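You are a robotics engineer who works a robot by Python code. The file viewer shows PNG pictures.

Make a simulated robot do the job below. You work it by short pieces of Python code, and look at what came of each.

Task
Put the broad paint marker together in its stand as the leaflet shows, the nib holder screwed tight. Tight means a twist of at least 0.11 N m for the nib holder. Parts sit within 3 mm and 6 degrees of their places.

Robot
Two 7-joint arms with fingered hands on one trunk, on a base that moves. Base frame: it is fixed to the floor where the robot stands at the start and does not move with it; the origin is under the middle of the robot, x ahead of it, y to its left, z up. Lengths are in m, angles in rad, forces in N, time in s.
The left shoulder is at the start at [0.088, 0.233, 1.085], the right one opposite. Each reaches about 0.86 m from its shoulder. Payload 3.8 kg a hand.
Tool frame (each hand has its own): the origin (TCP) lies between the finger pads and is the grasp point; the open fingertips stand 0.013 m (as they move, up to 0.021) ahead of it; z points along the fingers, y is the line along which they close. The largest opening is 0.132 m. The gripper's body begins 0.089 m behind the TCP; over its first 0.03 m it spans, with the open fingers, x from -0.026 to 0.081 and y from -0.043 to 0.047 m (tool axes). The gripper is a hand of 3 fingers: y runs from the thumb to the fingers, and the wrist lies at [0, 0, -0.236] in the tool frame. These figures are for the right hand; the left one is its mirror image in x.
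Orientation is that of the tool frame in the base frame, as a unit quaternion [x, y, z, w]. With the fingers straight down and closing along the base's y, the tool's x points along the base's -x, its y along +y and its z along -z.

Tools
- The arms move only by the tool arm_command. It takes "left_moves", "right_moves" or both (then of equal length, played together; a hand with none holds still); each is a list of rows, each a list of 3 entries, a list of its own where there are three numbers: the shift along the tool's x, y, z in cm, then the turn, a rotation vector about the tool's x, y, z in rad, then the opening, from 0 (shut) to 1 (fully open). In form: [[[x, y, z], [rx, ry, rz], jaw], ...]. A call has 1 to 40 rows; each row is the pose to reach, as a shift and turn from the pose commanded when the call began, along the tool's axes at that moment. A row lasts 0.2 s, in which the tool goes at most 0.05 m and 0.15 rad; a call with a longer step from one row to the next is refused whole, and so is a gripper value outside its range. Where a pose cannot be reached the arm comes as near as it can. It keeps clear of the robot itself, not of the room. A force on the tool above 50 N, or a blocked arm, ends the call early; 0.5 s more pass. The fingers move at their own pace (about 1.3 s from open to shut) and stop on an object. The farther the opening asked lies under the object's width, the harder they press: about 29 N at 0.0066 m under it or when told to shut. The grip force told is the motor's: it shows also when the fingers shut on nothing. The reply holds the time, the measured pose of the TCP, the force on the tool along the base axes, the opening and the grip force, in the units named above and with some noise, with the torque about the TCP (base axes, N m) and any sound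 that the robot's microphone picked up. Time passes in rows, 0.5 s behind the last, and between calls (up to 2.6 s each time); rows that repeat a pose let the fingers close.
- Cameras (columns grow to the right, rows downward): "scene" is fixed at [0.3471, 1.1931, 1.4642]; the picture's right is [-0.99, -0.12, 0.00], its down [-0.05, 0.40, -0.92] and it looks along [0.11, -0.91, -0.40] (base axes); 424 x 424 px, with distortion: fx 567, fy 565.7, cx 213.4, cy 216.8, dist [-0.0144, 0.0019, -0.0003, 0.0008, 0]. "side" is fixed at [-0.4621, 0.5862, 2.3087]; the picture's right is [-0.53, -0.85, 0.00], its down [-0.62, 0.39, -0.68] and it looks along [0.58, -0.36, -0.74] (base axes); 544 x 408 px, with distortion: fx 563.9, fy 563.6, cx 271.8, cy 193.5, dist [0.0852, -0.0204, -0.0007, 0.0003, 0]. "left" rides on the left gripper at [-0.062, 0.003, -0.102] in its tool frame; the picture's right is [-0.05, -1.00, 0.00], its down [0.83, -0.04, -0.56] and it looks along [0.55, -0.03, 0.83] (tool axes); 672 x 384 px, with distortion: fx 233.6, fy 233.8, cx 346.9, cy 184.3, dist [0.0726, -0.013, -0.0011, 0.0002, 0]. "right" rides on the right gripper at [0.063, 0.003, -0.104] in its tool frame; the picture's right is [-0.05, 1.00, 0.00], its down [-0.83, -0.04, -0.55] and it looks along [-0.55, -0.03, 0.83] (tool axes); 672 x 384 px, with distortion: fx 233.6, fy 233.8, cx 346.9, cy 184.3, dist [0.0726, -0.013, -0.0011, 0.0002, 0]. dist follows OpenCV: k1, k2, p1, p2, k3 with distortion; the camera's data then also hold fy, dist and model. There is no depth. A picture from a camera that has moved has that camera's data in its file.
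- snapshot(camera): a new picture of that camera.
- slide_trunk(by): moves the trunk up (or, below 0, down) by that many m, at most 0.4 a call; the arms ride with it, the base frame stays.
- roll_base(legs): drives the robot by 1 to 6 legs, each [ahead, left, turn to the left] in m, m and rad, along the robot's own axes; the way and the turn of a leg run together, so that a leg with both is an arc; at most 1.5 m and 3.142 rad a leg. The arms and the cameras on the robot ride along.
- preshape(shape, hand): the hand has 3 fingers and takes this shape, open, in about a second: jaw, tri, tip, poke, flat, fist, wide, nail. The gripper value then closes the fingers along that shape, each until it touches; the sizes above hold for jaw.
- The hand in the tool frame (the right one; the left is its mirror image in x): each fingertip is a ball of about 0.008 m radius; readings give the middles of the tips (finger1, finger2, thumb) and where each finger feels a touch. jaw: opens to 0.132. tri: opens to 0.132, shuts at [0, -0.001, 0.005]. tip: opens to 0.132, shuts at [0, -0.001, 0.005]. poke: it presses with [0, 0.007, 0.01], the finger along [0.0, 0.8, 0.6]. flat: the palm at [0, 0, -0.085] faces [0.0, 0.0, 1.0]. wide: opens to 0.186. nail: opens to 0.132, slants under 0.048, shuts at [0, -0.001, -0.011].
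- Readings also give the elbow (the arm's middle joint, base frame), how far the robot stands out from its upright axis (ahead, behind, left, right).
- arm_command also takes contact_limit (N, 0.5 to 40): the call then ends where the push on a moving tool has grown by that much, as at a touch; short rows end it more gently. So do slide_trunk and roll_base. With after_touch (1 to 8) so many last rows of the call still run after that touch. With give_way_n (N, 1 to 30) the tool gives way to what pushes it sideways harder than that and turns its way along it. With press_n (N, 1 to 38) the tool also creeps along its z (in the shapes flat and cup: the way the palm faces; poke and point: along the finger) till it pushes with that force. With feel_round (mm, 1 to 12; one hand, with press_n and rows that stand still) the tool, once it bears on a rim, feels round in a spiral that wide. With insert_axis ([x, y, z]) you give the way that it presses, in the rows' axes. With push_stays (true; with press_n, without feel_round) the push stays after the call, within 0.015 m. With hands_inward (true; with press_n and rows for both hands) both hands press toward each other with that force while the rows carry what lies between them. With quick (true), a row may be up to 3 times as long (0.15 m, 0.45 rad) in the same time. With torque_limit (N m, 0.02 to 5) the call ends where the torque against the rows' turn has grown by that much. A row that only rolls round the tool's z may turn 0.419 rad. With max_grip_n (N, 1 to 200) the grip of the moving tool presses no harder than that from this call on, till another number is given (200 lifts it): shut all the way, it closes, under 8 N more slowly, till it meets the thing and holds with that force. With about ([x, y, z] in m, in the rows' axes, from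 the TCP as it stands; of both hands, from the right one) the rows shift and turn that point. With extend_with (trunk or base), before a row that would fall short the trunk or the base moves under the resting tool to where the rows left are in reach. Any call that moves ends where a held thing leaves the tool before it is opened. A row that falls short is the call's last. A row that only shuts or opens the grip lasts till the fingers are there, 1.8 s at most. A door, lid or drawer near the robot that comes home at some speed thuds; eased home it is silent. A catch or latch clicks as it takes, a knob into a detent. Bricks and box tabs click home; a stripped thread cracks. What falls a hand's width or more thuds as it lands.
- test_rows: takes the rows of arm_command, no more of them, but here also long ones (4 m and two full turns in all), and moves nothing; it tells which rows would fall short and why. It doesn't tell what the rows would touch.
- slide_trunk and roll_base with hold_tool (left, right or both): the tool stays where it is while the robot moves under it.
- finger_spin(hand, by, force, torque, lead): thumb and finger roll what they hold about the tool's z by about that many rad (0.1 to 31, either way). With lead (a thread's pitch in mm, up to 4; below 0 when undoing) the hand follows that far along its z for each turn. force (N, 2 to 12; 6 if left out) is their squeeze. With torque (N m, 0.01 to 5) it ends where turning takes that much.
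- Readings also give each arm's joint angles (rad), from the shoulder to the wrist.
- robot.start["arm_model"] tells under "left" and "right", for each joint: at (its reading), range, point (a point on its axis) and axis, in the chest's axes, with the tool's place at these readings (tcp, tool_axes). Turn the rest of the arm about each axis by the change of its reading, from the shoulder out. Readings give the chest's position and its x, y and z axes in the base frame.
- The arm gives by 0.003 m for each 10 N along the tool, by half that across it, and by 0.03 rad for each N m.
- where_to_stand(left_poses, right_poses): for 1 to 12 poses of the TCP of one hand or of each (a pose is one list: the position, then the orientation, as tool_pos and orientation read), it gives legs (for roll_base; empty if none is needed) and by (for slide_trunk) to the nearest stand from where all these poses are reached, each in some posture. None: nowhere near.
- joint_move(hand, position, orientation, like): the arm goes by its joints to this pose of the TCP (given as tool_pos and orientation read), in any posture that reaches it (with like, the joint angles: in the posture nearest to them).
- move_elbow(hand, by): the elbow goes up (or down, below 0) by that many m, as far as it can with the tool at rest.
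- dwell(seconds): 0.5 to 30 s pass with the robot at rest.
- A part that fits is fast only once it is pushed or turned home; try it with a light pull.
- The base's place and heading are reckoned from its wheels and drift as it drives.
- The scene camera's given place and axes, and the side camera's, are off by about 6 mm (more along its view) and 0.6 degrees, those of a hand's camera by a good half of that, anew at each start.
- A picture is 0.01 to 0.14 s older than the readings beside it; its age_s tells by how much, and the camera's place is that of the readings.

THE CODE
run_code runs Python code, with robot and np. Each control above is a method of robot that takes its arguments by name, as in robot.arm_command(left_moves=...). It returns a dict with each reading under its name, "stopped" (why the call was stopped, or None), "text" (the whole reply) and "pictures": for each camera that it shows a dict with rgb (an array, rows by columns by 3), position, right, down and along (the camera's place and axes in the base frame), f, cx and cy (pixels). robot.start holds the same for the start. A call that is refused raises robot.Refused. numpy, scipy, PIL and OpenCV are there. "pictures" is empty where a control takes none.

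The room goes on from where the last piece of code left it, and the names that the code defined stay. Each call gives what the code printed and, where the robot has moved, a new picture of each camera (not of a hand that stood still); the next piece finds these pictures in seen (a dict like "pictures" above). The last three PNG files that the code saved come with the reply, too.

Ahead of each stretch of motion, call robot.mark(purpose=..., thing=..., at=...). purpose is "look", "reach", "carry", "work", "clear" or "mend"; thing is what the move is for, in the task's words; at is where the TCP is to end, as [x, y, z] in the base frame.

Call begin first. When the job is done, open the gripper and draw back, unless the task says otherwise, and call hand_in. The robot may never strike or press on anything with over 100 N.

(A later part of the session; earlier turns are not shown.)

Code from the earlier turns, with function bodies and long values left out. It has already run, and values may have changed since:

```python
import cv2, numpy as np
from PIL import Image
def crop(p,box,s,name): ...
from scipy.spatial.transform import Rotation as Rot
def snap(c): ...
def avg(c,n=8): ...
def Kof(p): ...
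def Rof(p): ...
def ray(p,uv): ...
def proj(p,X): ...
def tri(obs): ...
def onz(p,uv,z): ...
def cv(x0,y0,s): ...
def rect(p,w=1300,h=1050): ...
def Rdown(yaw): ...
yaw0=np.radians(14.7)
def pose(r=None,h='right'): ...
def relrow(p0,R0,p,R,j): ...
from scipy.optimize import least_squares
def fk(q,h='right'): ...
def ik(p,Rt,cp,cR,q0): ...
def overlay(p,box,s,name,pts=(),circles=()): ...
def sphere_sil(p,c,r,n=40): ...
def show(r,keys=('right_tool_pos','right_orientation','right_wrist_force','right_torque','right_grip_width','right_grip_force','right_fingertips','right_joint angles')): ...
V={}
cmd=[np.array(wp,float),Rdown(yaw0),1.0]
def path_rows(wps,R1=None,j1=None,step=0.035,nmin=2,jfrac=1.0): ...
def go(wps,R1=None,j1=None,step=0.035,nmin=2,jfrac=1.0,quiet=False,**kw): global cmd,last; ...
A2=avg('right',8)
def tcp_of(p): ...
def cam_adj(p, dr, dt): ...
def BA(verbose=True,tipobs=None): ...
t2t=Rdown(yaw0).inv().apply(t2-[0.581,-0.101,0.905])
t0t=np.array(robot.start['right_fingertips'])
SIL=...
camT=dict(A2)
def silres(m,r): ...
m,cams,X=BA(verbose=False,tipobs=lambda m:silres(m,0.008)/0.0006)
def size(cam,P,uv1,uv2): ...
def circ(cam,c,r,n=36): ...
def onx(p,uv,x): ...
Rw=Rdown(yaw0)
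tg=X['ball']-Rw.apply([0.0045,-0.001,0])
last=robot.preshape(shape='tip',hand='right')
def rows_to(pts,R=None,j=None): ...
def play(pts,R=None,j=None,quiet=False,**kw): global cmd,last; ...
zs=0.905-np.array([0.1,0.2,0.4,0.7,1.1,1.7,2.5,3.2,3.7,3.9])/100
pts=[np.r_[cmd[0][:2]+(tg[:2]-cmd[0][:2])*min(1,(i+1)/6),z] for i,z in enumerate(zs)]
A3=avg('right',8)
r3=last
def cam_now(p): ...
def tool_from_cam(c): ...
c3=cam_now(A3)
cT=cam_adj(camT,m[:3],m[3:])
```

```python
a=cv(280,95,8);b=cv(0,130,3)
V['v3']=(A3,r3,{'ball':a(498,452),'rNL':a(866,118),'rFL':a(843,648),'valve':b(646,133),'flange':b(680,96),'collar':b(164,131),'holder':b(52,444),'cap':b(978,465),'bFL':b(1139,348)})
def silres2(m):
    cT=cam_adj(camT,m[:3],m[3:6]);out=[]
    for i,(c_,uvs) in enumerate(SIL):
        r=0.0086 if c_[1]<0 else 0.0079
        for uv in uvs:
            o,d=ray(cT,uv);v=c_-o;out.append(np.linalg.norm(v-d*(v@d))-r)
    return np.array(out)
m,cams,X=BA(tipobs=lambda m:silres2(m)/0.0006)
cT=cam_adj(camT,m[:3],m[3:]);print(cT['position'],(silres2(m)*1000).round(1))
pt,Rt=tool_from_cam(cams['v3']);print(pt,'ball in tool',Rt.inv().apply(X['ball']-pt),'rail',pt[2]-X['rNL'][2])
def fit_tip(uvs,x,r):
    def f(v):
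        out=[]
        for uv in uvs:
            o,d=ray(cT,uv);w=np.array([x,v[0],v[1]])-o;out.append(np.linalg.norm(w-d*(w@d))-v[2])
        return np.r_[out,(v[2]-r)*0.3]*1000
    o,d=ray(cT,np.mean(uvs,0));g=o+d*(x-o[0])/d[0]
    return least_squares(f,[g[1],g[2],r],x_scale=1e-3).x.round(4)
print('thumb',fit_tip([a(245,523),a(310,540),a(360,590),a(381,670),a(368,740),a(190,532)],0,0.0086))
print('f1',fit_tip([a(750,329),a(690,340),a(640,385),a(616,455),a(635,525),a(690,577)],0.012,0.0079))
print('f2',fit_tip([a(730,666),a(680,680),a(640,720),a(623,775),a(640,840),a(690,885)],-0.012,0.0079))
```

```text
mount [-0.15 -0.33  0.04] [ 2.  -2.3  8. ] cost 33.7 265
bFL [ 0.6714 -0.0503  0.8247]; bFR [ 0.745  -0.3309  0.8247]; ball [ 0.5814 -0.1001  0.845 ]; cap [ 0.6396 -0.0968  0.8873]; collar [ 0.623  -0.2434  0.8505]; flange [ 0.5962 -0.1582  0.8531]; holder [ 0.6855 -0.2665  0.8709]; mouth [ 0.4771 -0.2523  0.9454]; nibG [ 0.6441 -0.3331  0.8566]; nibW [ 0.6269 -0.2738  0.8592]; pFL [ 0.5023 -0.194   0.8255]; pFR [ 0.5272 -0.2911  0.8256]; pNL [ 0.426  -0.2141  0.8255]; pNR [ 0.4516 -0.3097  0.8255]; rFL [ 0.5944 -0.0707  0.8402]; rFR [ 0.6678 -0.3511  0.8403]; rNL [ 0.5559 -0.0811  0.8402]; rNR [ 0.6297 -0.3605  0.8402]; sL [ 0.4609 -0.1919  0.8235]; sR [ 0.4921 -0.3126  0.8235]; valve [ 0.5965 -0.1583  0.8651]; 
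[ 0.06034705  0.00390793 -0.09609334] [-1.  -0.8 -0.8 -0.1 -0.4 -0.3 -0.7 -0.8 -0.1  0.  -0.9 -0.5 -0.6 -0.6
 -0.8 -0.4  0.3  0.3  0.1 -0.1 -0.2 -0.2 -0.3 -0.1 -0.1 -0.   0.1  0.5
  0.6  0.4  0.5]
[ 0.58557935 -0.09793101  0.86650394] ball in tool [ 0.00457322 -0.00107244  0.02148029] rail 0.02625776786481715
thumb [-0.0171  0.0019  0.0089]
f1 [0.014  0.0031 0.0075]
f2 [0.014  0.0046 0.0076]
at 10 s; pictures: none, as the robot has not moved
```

```python
rows=[[[0,0.04,d/10],[0,0,0],0.16] for d in (4,8,11,12,13,14,15,16,17)]+[[[0,0,-0.1],[0,0,0],0.16]]
last=robot.arm_command(right_moves=rows,contact_limit=2.0,after_touch=1);show(last);print(last['stopped'])
A4=avg('right',6);c4=cam_now(A4);print(tool_from_cam(c4)[0])
overlay(c4,(280,110,420,230),8,'a.png',pts=proj(c4,[X[k] for k in ['ball','rNL','rFL']]))
```

```text
t: 12.3
right_tool_pos: [0.5855, -0.0973, 0.8737]
right_orientation: [-0.128, 0.992, 0.001, 0.001]
right_wrist_force: [-0.1, 0.9, -0.6]
right_torque: [0.0, 0.0, -0.04]
right_grip_width: 0.0208
right_grip_force: 0.1
right_shape: tip
right_fingertips: [[0.0122, 0.0188, 0.0054], [-0.0117, 0.0186, 0.0046], [0.0002, -0.0187, 0.0041]]
right_joint angles: [2.185, 0.848, -1.658, 1.379, -1.274, 1.377, 2.262]
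right_elbow: [0.389, -0.3212, 1.1583]
right joints allow a turn about the tool's z of: [0.698, -5.236]
a touch in row 5; it went on from row 10
chest position: [0.0407, -0.0008, 1.0763]
None
[ 0.58461    -0.09816708  0.87354915]
at 12 s; pictures: scene, right, side, a.png
```

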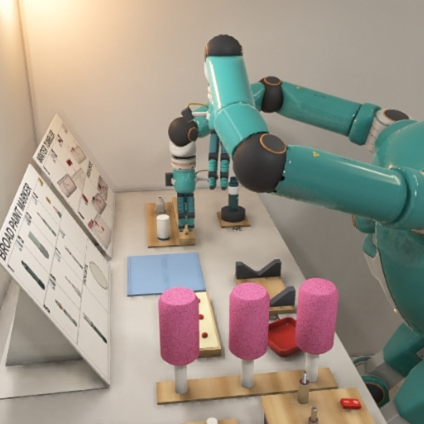

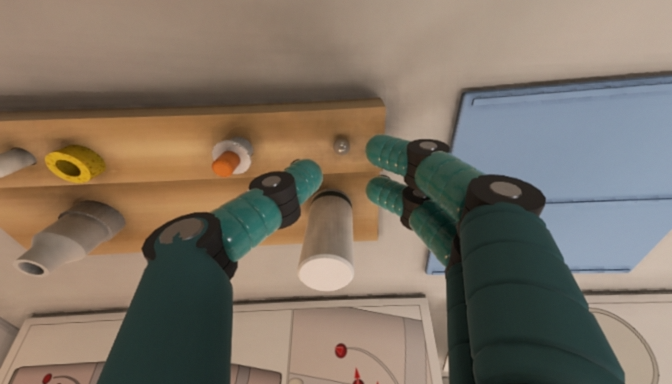

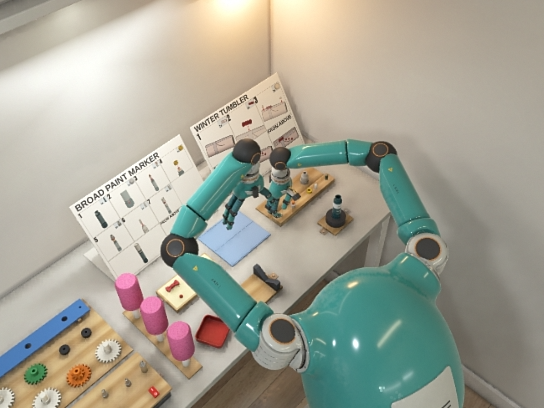

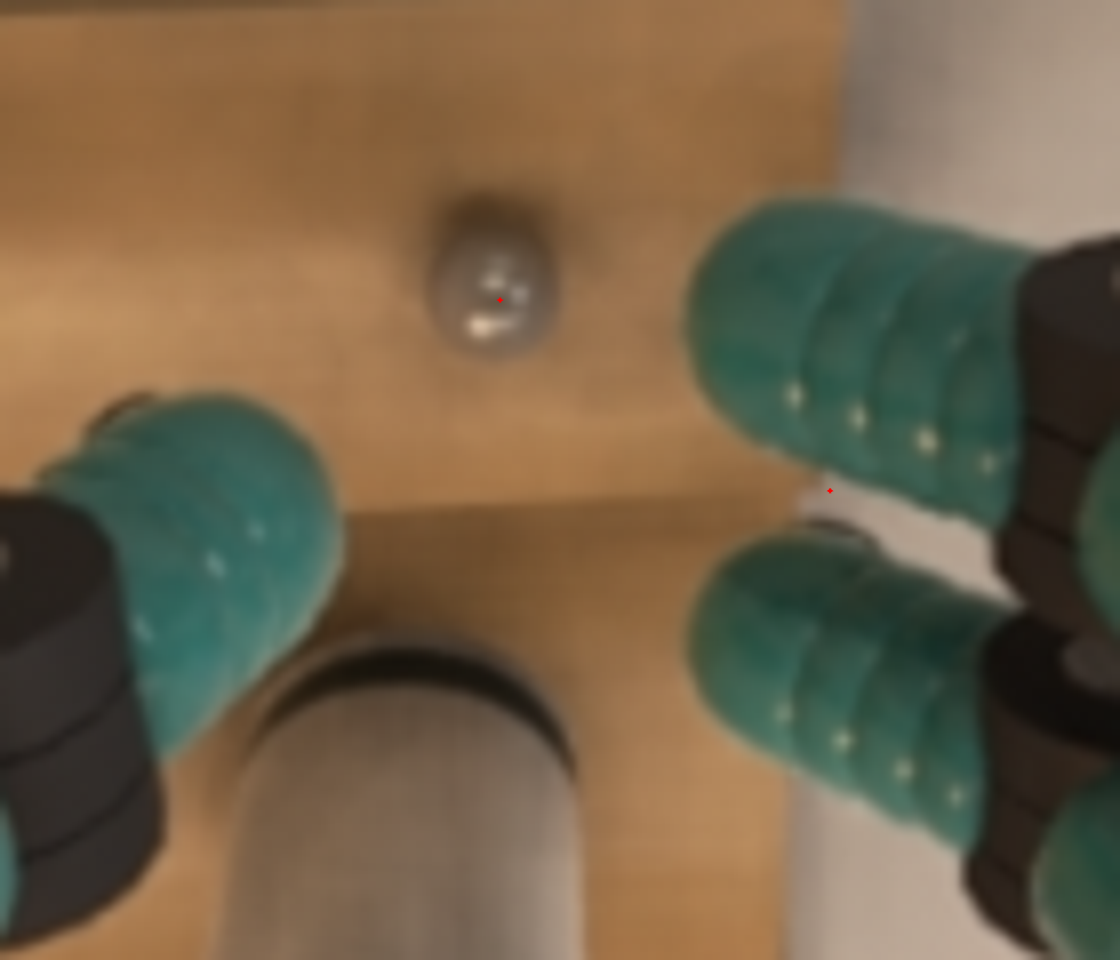

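```python
a=cv(280,110,8)
pt,Rt=tool_from_cam(c4)
bl=onz(c4,a(495,292),0.8456);bt=Rt.inv().apply(bl-pt);print(bl,bt)
dx,dy=bt[0]-0.0048,bt[1]+0.0006
dz=0.8736-0.8553
rows=[[[dx*100*min(1,f*2),dy*100*min(1,f*2),dz*100*f],[0,0,0],0.16] for f in (0.3,0.65,0.88,0.97,1.0)]
rows+=[[[dx*100,dy*100,dz*100],[0,0,0],0.0]]*2
last=robot.arm_command(right_moves=rows,max_grip_n=4);show(last);print(last['stopped'])
A5=avg('right',6);c5=cam_now(A5);print(tool_from_cam(c5)[0])
overlay(c5,(280,110,420,230),8,'a.png',pts=proj(c5,[X[k] for k in ['ball','rNL','rFL']]))
```

```text
[ 0.58058675 -0.10064244  0.8456    ] [ 0.00454162 -0.00139956  0.02794429]
t: 14.8
right_tool_pos: [0.5847, -0.099, 0.856]
right_orientation: [-0.128, 0.992, 0.0, 0.001]
right_wrist_force: [0.5, -1.5, 2.3]
right_mean force: [0.35, -0.9, 1.01]
right_torque: [-0.07, -0.02, -0.01]
right_grip_width: 0.0001
right_grip_force: 2.9
right_shape: tip
right_fingertips: [[0.0118, 0.0078, 0.0043], [-0.0121, 0.0056, 0.0036], [0.0001, -0.0079, 0.0042]]
right_touch: [[0.0066, 0.0043, 0.0088], -, [0.0019, -0.0023, 0.0078]]
right_joint angles: [2.159, 0.84, -1.665, 1.382, -1.293, 1.349, 2.265]
right_elbow: [0.3952, -0.3185, 1.1511]
right joints allow a turn about the tool's z of: [0.698, -5.236]
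chest position: [0.0408, -0.0009, 1.0763]
None
[ 0.584508   -0.0984333   0.85649345]
at 15 s; pictures: scene, right, side, a.png
```

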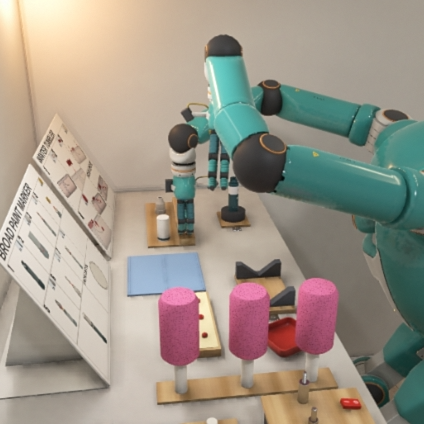

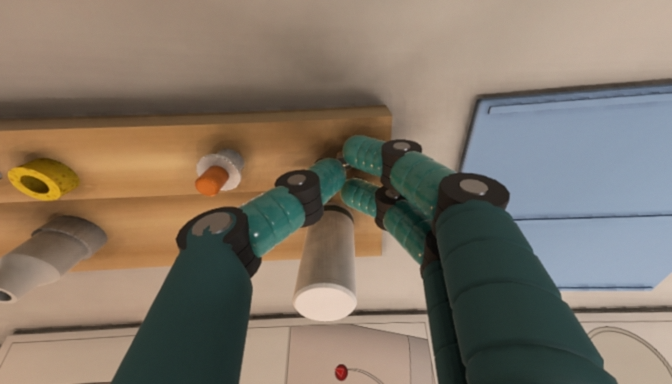

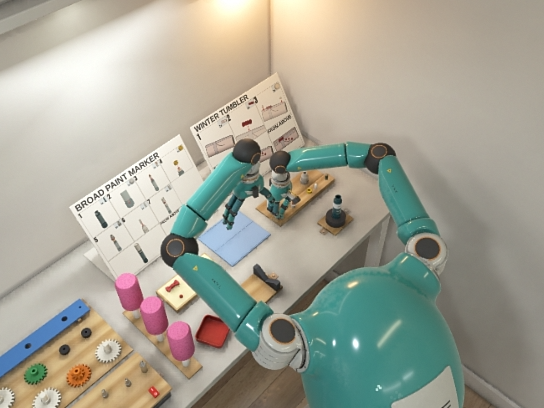

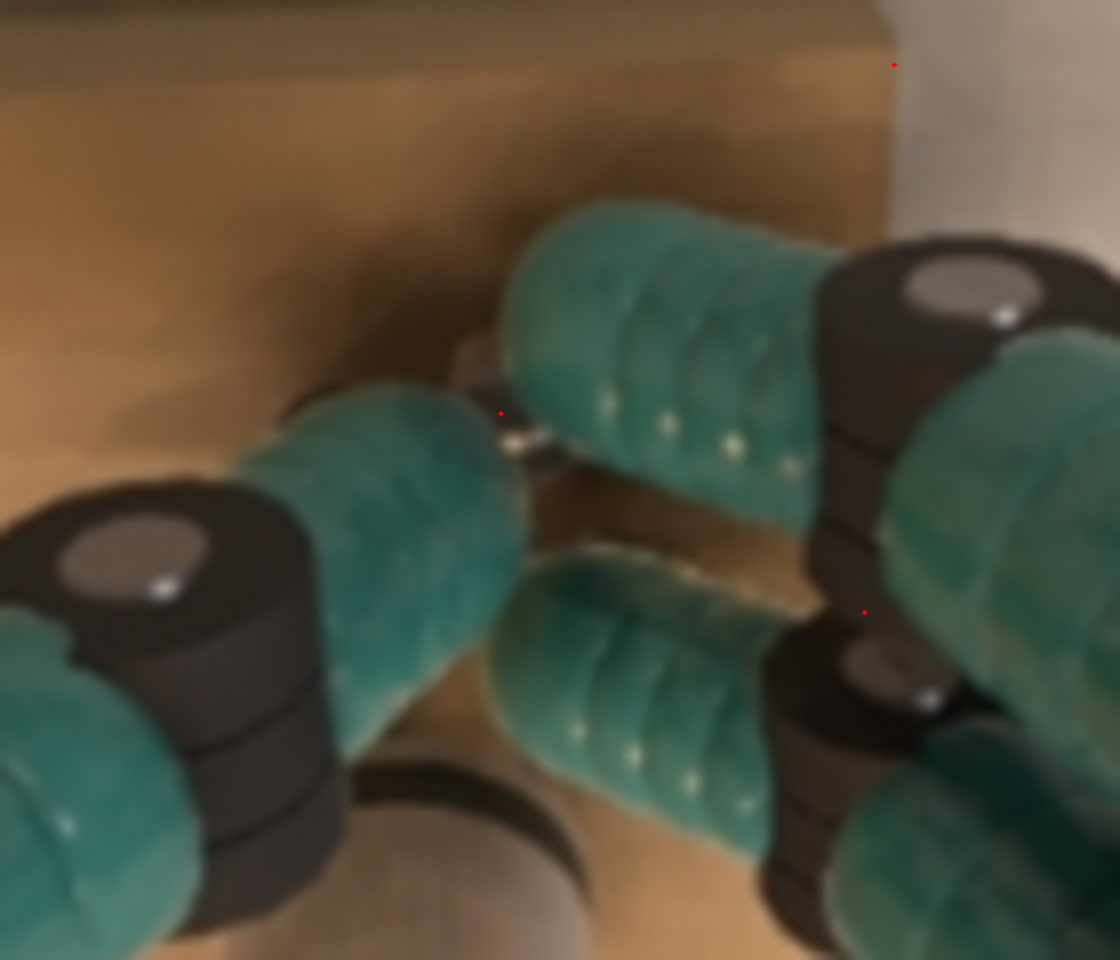

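```python
def ang(a,b): return round(float(np.degrees(np.arctan2(abs(b[1])-abs(a[1]),b[2]-a[2])*-1)),1)
for nm,tD,tP,fD,fP,tips in [('open',(163.5,188),(137,243),(535.5,145.8),(577,200),t0t),
  ('nail',(219,190),(108,256),(457,153),(574,200),t2t),
  ('tip21',(271,182),(180,231),(430,144),(505,188),np.array([[0.012,0.0187,0.005],[0,0,0],[0,-0.0187,0.004]])),
  ('tipshut',(296.1,179.1),(212,225),(401.4,145.4),(472,186),np.array(last['right_fingertips']))]:
    a1,a2=onx(cT,tD,0.010),onx(cT,tP,0.012);b1,b2=onx(cT,fD,0.0215),onx(cT,fP,0.0235)
    print(nm,'thumb',a2[1:].round(4),a1[1:].round(4),tips[2][1:].round(4),ang(a2,a1),ang(a1,tips[2]),round(np.linalg.norm((a1-tips[2])[1:]),4),'| f1',b2[1:].round(4),b1[1:].round(4),ang(b2,b1),ang(b1,tips[0]),round(np.linalg.norm((b1-tips[0])[1:]),4))
sc5=avg('scene',10);sd5=avg('side',10)
crop(sc5,(160,195,220,255),16,'a.png');crop(sd5,(255,180,305,230),18,'b.png')
im=A5['rgb'][130:200,305:385].astype(float);im=np.clip((im/255)**0.6*300,0,255).astype(np.uint8)
Image.fromarray(im).resize((1120,980),Image.LANCZOS).save('c.png')
```

```text
open thumb [-0.0566 -0.0482] [-0.0703 -0.0173] [-0.0747  0.0041] -24.0 -11.6 0.0219 | f1 [ 0.0552 -0.0513] [ 0.0681 -0.0186] -21.4 -13.5 0.0249
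nail thumb [-0.0608 -0.0523] [-0.0477 -0.0204] [-0.0279 -0.011 ] 22.2 64.7 0.0219 | f1 [ 0.0546 -0.0512] [ 0.0411 -0.0207] 23.9 61.0 0.0221
tip21 thumb [-0.0474 -0.0443] [-0.0289 -0.0161] [-0.0187  0.004 ] 33.3 26.9 0.0226 | f1 [ 0.0429 -0.0455] [ 0.0344 -0.0121] 14.4 42.5 0.0232
tipshut thumb [-0.0392 -0.0424] [-0.019  -0.0147] [-0.0079  0.0042] 36.1 30.4 0.022 | f1 [ 0.0355 -0.044 ] [ 0.0236 -0.012 ] 20.5 44.1 0.0226
at 15 s; pictures: a.png, b.png, c.png
```

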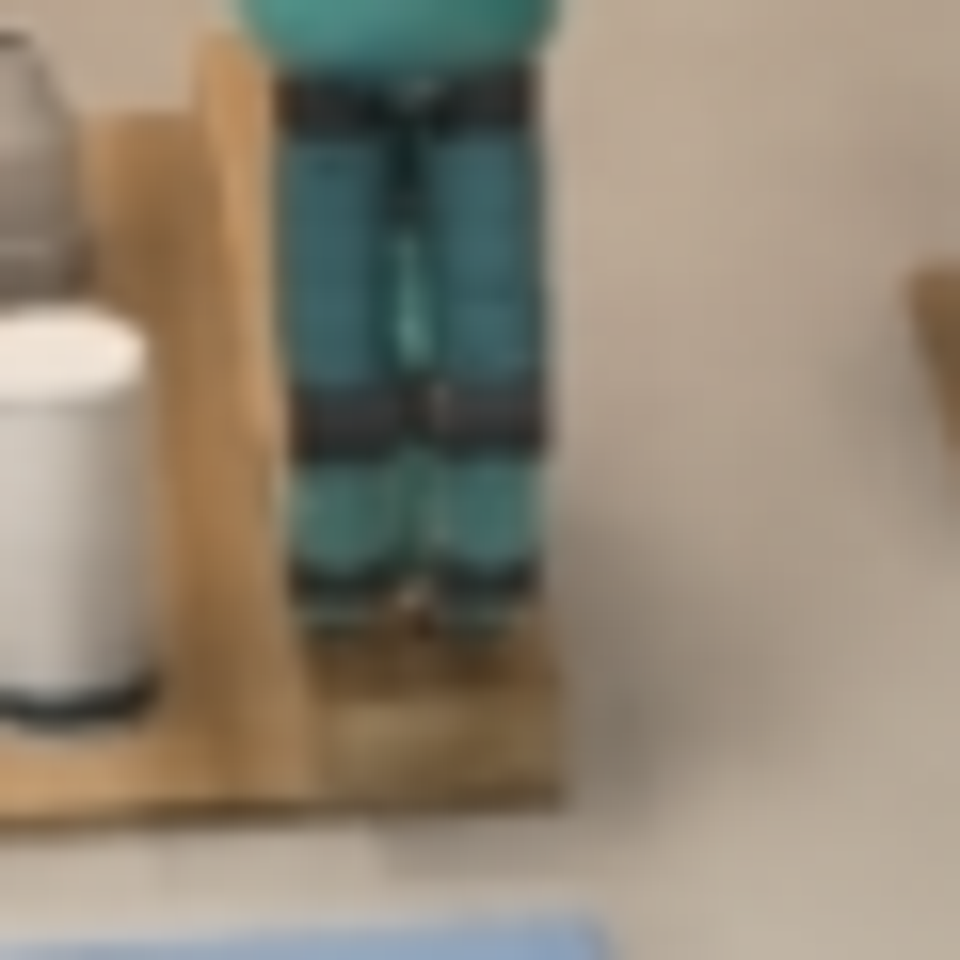

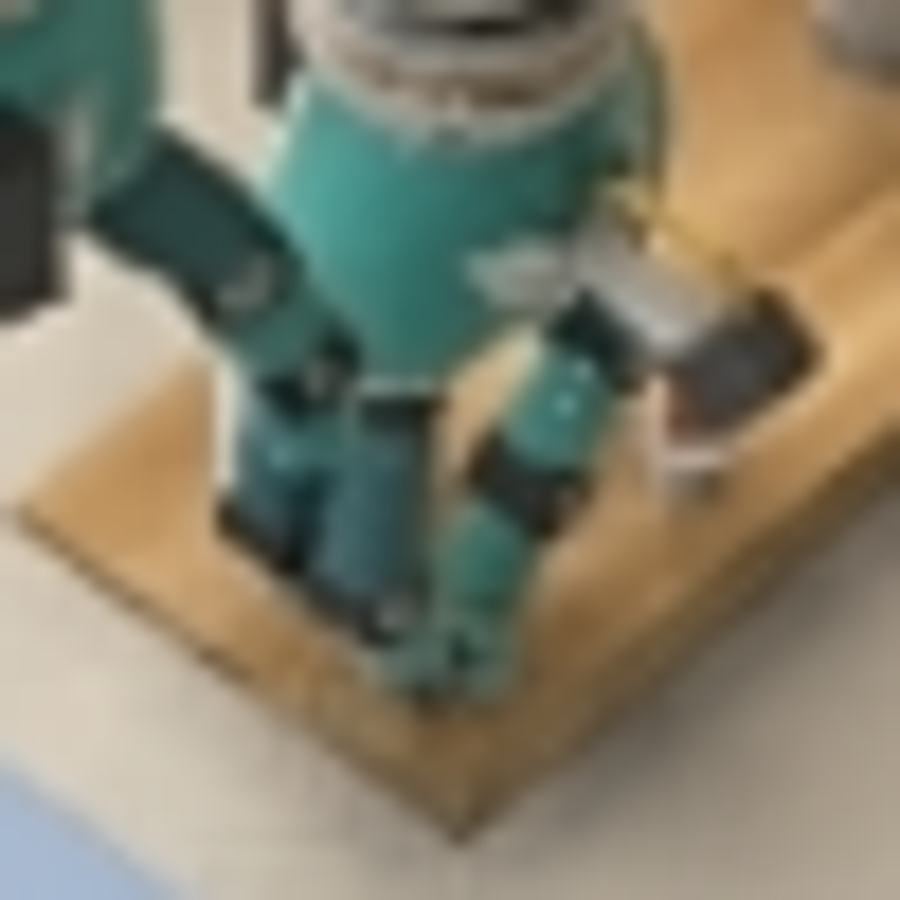

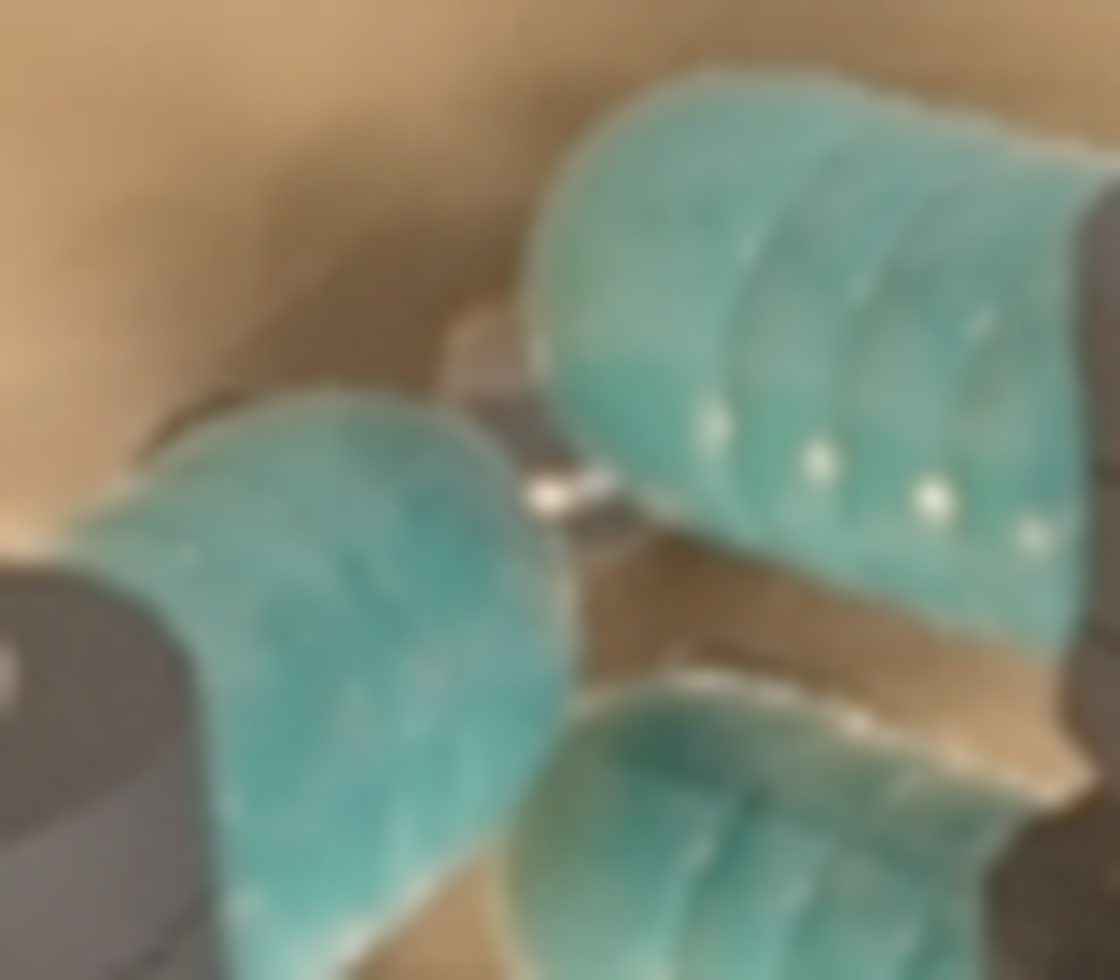

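```python
a=cv(305,130,14);b=cv(280,110,8)
pt,Rt=tool_from_cam(c5)
def fit_ball(cam,uvs,z=None,r=0.0048):
    def f(v):
        out=[]
        for uv in uvs:
            o,d=ray(cam,uv);w=np.array([v[0],v[1],z])-o;out.append(np.linalg.norm(w-d*(w@d))-v[2])
        return np.r_[out,(v[2]-r)*0.3]*1000
    g=onz(cam,np.mean(uvs,0),z)
    return least_squares(f,[g[0],g[1],r],x_scale=1e-3).x
for zt in (0.010,0.011,0.012):
    print(zt,fit_ball(cT,[a(440,375),a(455,325),a(490,303),a(590,555),a(630,540),a(655,515)],zt).round(4))
print('thumb',fit_tip([b(400,382),b(460,395),b(505,440),b(528,510),b(518,580),b(340,392)],0,0.0086))
print('f1',fit_tip([b(630,200),b(570,213),b(520,260),b(499,330),b(520,400),b(570,445)],0.012,0.0079))
print('f2',fit_tip([b(600,546),b(545,560),b(505,600),b(484,660),b(500,720),b(545,762)],-0.012,0.0079))
# rail corner check of camera pose
print(proj(c5,X['rNL']),b(897,48),onz(c5,b(897,48),X['rNL'][2]),X['rNL'])
print('first ball place in tool',Rt.inv().apply(X['ball']-pt))
```

```text
0.01 [0.0052 0.0006 0.0049]
0.011 [0.0047 0.0006 0.005 ]
0.012 [0.0042 0.0006 0.005 ]
thumb [-0.0077  0.0046  0.0086]
f1 [0.0072 0.005  0.0075]
f2 [0.0049 0.0051 0.0077]
[[391.27989522 117.62395478]] (391.625, 115.5) [ 0.55492443 -0.08124106  0.84024618] [ 0.55592788 -0.08108043  0.84024618]
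first ball place in tool [ 0.00345444 -0.00083744  0.01146117]
at 15 s; pictures: none, as the robot has not moved
```

```python
robot.mark(purpose='carry',thing='mixing ball',at=[0.481,-0.251,0.965])
rows=[[[0,0,-d/10],[0,0,0],0.0] for d in (0.6,1.4,2.4,3.5,4.5,5.0)]
last=robot.arm_command(right_moves=rows);show(last);print(last['stopped'])
A6=avg('right',6);c6=cam_now(A6);print(tool_from_cam(c6)[0])
def zoom(p,box,s,name=None,g=0.6):
    im=p['rgb'][box[1]:box[3],box[0]:box[2]].astype(float);im=np.clip((im/255)**g*290,0,255).astype(np.uint8)
    im=Image.fromarray(im).resize((int((box[2]-box[0])*s),int((box[3]-box[1])*s)),Image.LANCZOS)
    if name: im.save(name)
    return np.array(im)
zoom(A6,(305,130,385,200),14,'a.png')
```

```text
t: 16.4
right_tool_pos: [0.5852, -0.0995, 0.8605]
right_orientation: [-0.128, 0.992, 0.001, 0.001]
right_wrist_force: [-0.9, -0.2, 0.2]
right_torque: [-0.02, 0.0, -0.01]
right_grip_width: 0.0001
right_grip_force: 4.1
right_shape: tip
right_fingertips: [[0.0122, 0.0047, 0.0048], [-0.0123, 0.0052, 0.0051], [0.0, -0.0068, 0.0036]]
right_joint angles: [2.164, 0.841, -1.663, 1.377, -1.288, 1.356, 2.262]
right_elbow: [0.3917, -0.3205, 1.1515]
right joints allow a turn about the tool's z of: [0.698, -5.236]
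chest position: [0.041, -0.0008, 1.0762]
None
[ 0.58549512 -0.09898328  0.85961099]
at 17 s; pictures: scene, right, side, a.png
```

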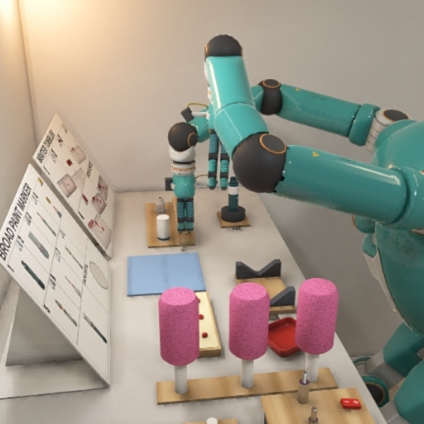

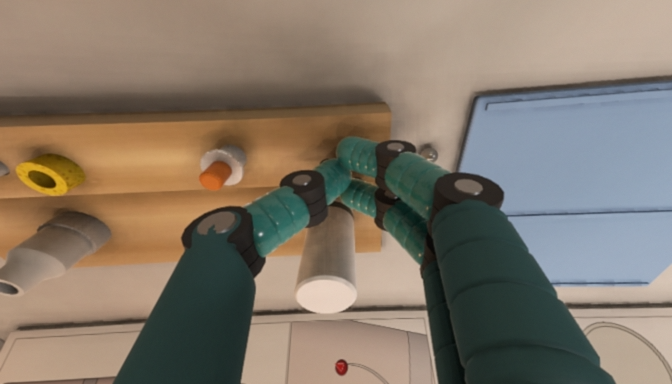

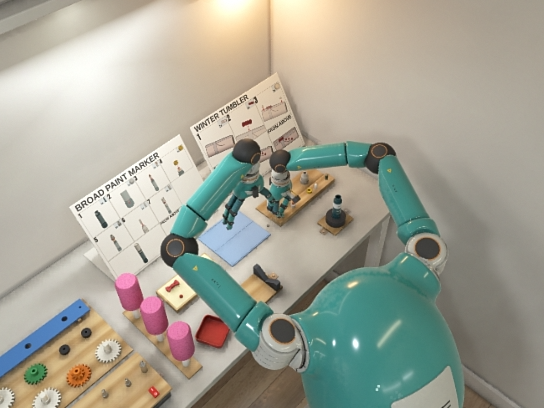

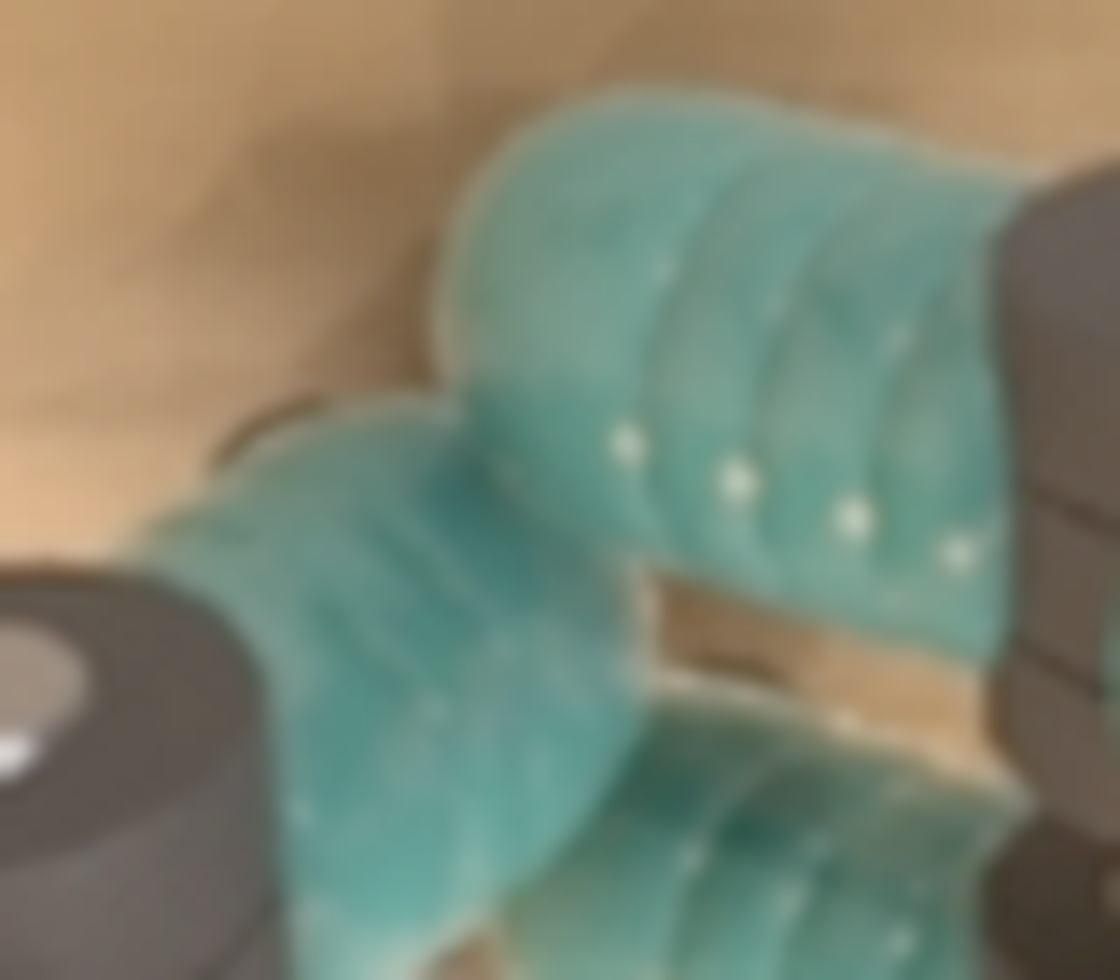

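```python
A7=avg('right',6);c7=cam_now(A7)
a=np.hstack([zoom(A6,(395,115,475,185),7),zoom(seen['right'],(395,115,475,185),7)])
b=np.hstack([zoom(A7,(395,115,475,185),7),zoom(snap('right'),(395,115,475,185),7)])
Image.fromarray(np.vstack([a,b])).save('a.png')
sc7=avg('scene',10);sd7=avg('side',10)
crop(sc7,(140,215,220,300),12,'b.png');crop(sd7,(215,185,305,265),12,'c.png')
```

```text
at 17 s; pictures: a.png, b.png, c.png
```

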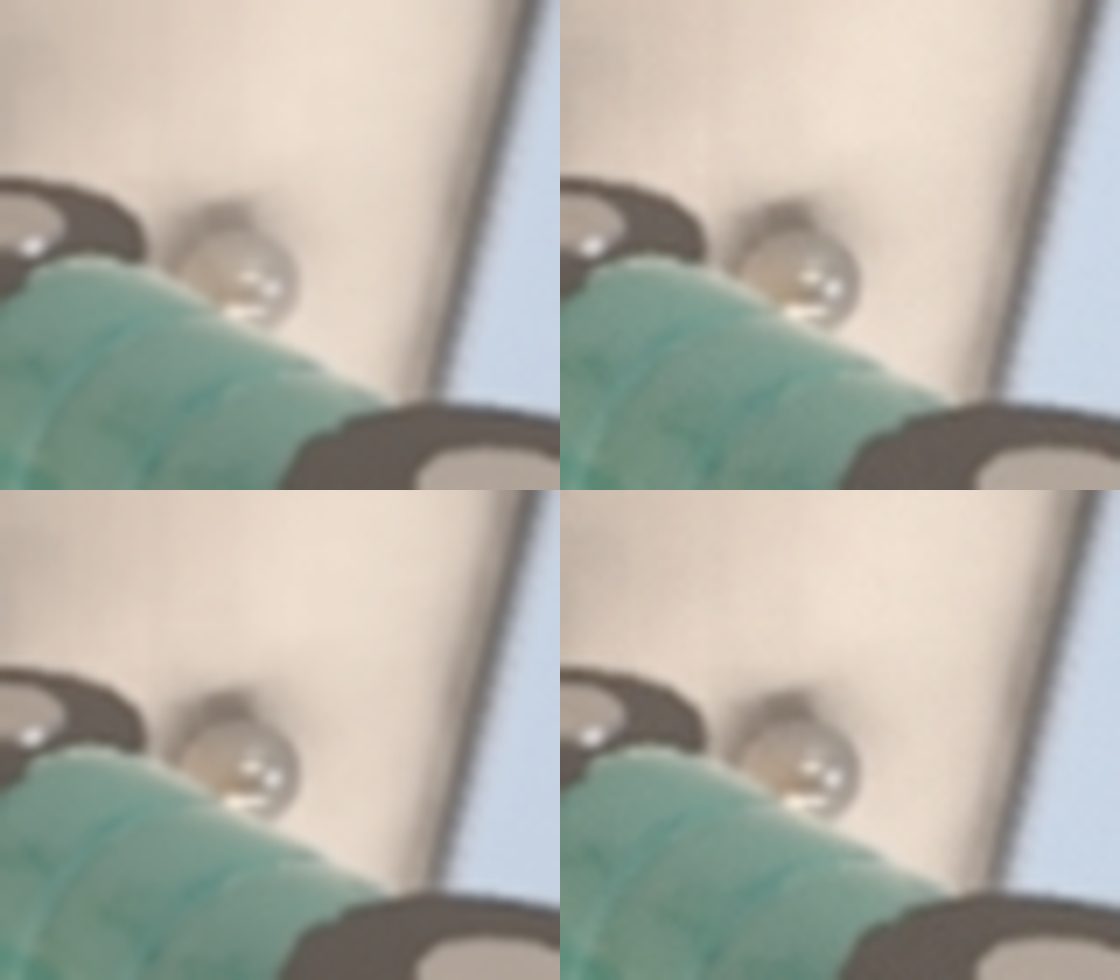

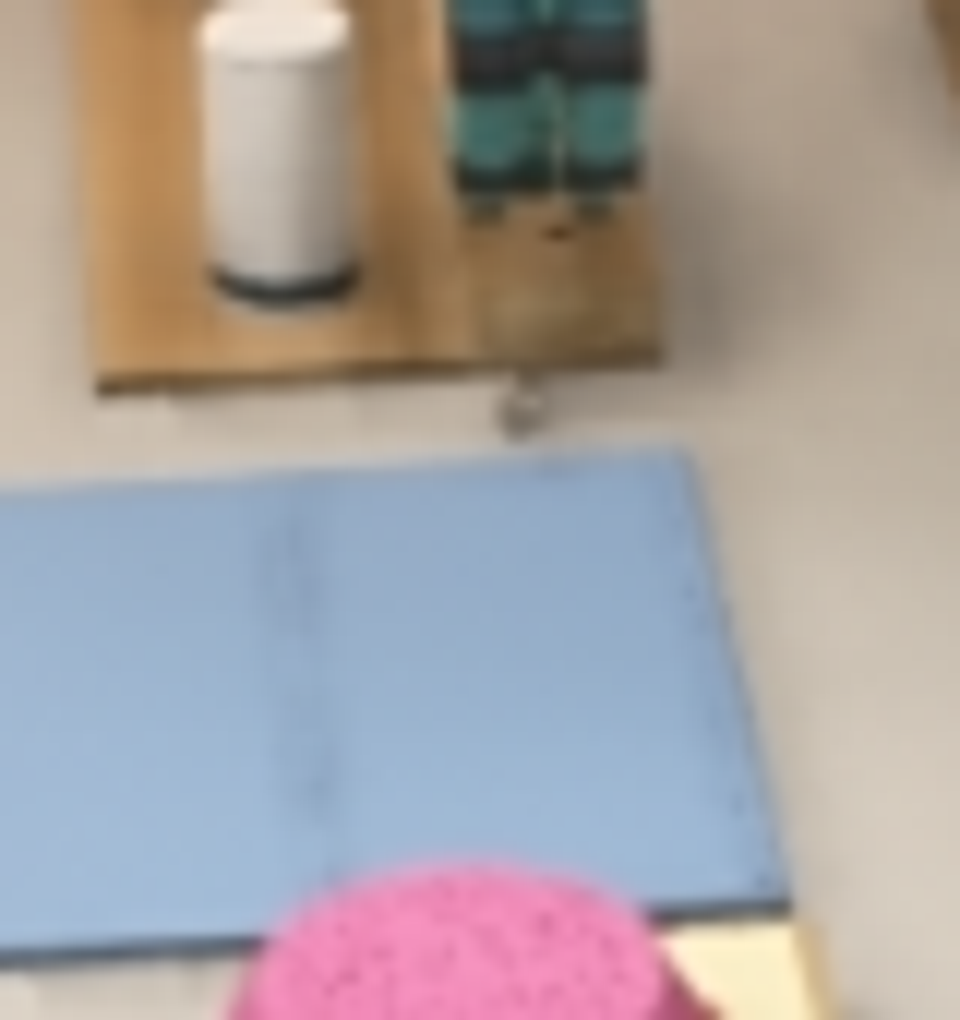

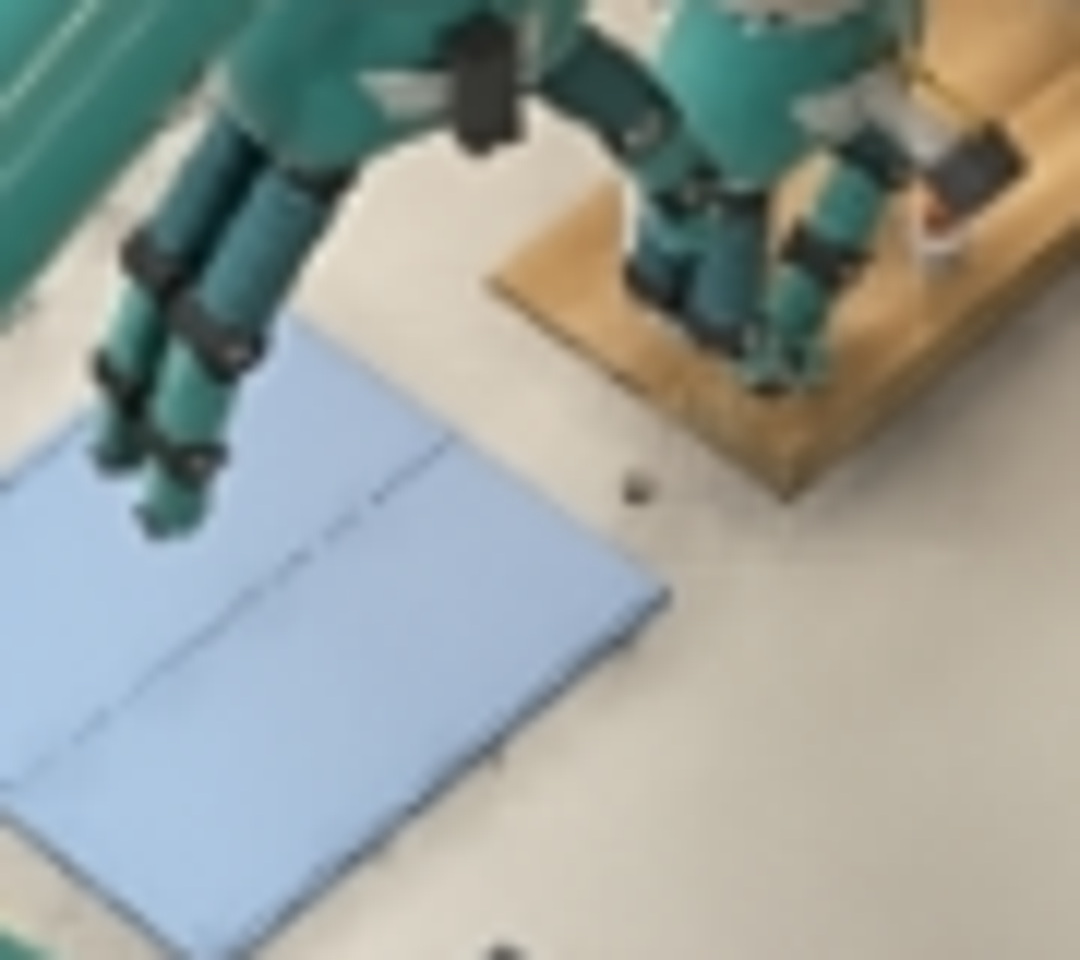

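```python
a=cv(395,115,7);s_=cv(140,215,12);d_=cv(215,185,12)
sc7c=dict(cams['scene']);sd7c=dict(cams['side'])
B2,e=tri([(c7,a(236,283)),(sc7c,s_(522,408)),(sd7c,d_(637,487))]);print('ball',B2,e)
crop(A2,(410,70,510,270),5,'a.png');crop(A7,(380,80,520,300),5,'b.png')
for nm,c_ in (('v2',cams['v2']),):
    pass
mc,e=tri([(sc7c,s_(693,450)),(sd7c,d_(669,592)),(c7,(473.5,94.5)),(cams['v2'],(446.5,87.5))]);print('mat corner',mc,e)
print('rail foot',tri([(sc7c,s_(662,362)),(sd7c,d_(790,500)),(cams['v2'],cv(230,85,5)(742,42)),(cams['v3'],cv(280,95,8)(820,40))]))
u=np.array([np.cos(yaw0),np.sin(yaw0),0]);v=np.array([-np.sin(yaw0),np.cos(yaw0),0])
for nm,p in (('mat corner',mc),('rNL',X['rNL']),('rFL',X['rFL']),('bFL',X['bFL']),('cap',X['cap']),('old ball',X['ball']),('mat far',onz(c7,(441,281),mc[2])),('mat mid',onz(c7,(457.5,170),mc[2]))):
    print(nm,round((p-B2)@u,4),round((p-B2)@v,4),round(p[2],4))
```

```text
ball [ 0.58019651 -0.04658823  0.82501159] [0.0008, 0.0006, 0.0009]
mat corner [ 0.54330563 -0.03559607  0.82319146] [0.0009, 0.0021, 0.0018, 0.0003]
rail foot (array([ 0.55623439, -0.0814035 ,  0.82078184]), [0.0002, 0.0002, 0.0003, 0.0002])
mat corner -0.0329 0.02 0.8232
rNL -0.0322 -0.0272 0.8402
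rFL 0.0076 -0.0269 0.8402
bFL 0.0873 -0.0267 0.8247
cap 0.0447 -0.0637 0.8873
old ball -0.0124 -0.0521 0.845
mat far 0.1306 0.0293 0.8232
mat mid 0.0122 0.0203 0.8232
at 17 s; pictures: a.png, b.png
```

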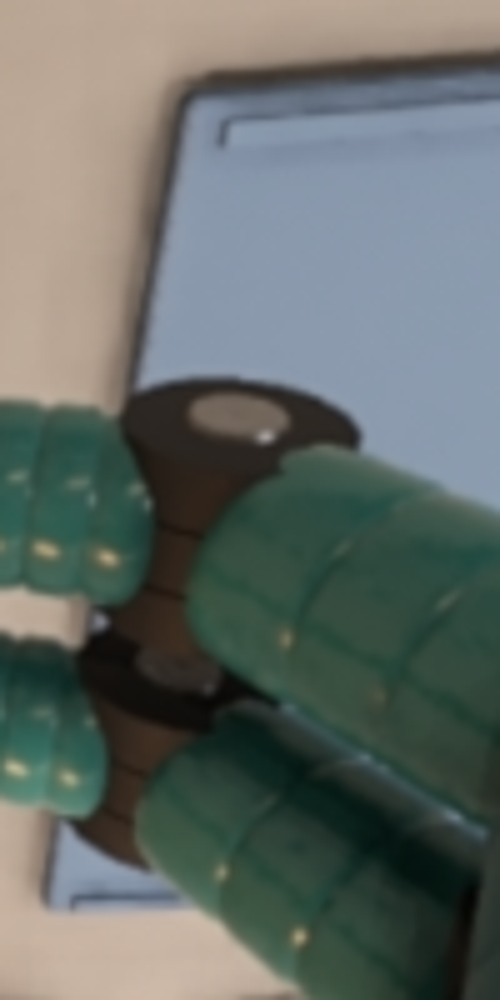

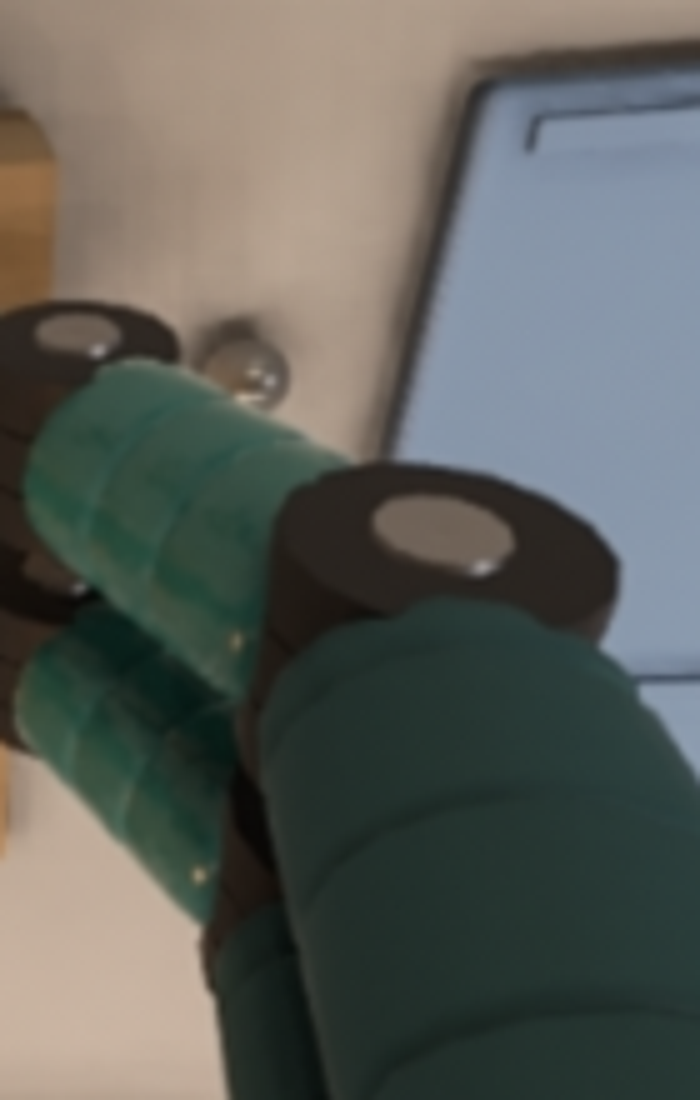

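```python
yaw1=np.radians(91);R1w=Rdown(yaw1)
tg=B2-R1w.apply([-0.0061,0,0]);print(tg)
robot.mark(purpose='mend',thing='mixing ball',at=[float(tg[0]),float(tg[1]),0.833])
cmd=[np.array([0.5853,-0.0990,0.8602]),Rw,0.0]
go([[0.583,-0.090,0.895],[tg[0],tg[1],0.915]],R1=R1w,j1=0.3,quiet=True)
last=robot.preshape(shape='jaw',hand='right');cmd[2]=1.0;show(last)
A8=avg('right',6);c8=cam_now(A8);print(tool_from_cam(c8)[0],cmd[0])
overlay(c8,(200,40,480,240),4,'a.png',circles=[sphere_sil(c8,B2,0.005,12)],pts=proj(c8,[X['rNL'],X['rFL'],mc]))
```

```text
[ 0.58030297 -0.0526873   0.82501159]
t: 21.0
right_tool_pos: [0.5786, -0.053, 0.914]
right_orientation: [0.714, -0.701, 0.0, 0.0]
right_wrist_force: [-0.6, 0.1, -0.3]
right_torque: [-0.02, 0.02, -0.02]
right_grip_width: 0.132
right_grip_force: 0.1
right_shape: jaw
right_fingertips: [[0.0122, 0.0713, 0.0055], [-0.0117, 0.0728, 0.0059], [0.0, -0.072, 0.0039]]
right_joint angles: [2.189, 0.754, -1.501, 1.307, -1.312, 1.518, 0.995]
right_elbow: [0.3994, -0.2924, 1.1583]
chest position: [0.041, -0.0008, 1.0763]
[ 0.57717604 -0.05396845  0.91492802] [ 0.58030297 -0.0526873   0.915     ]
at 21 s; pictures: scene, right, side, a.png
```

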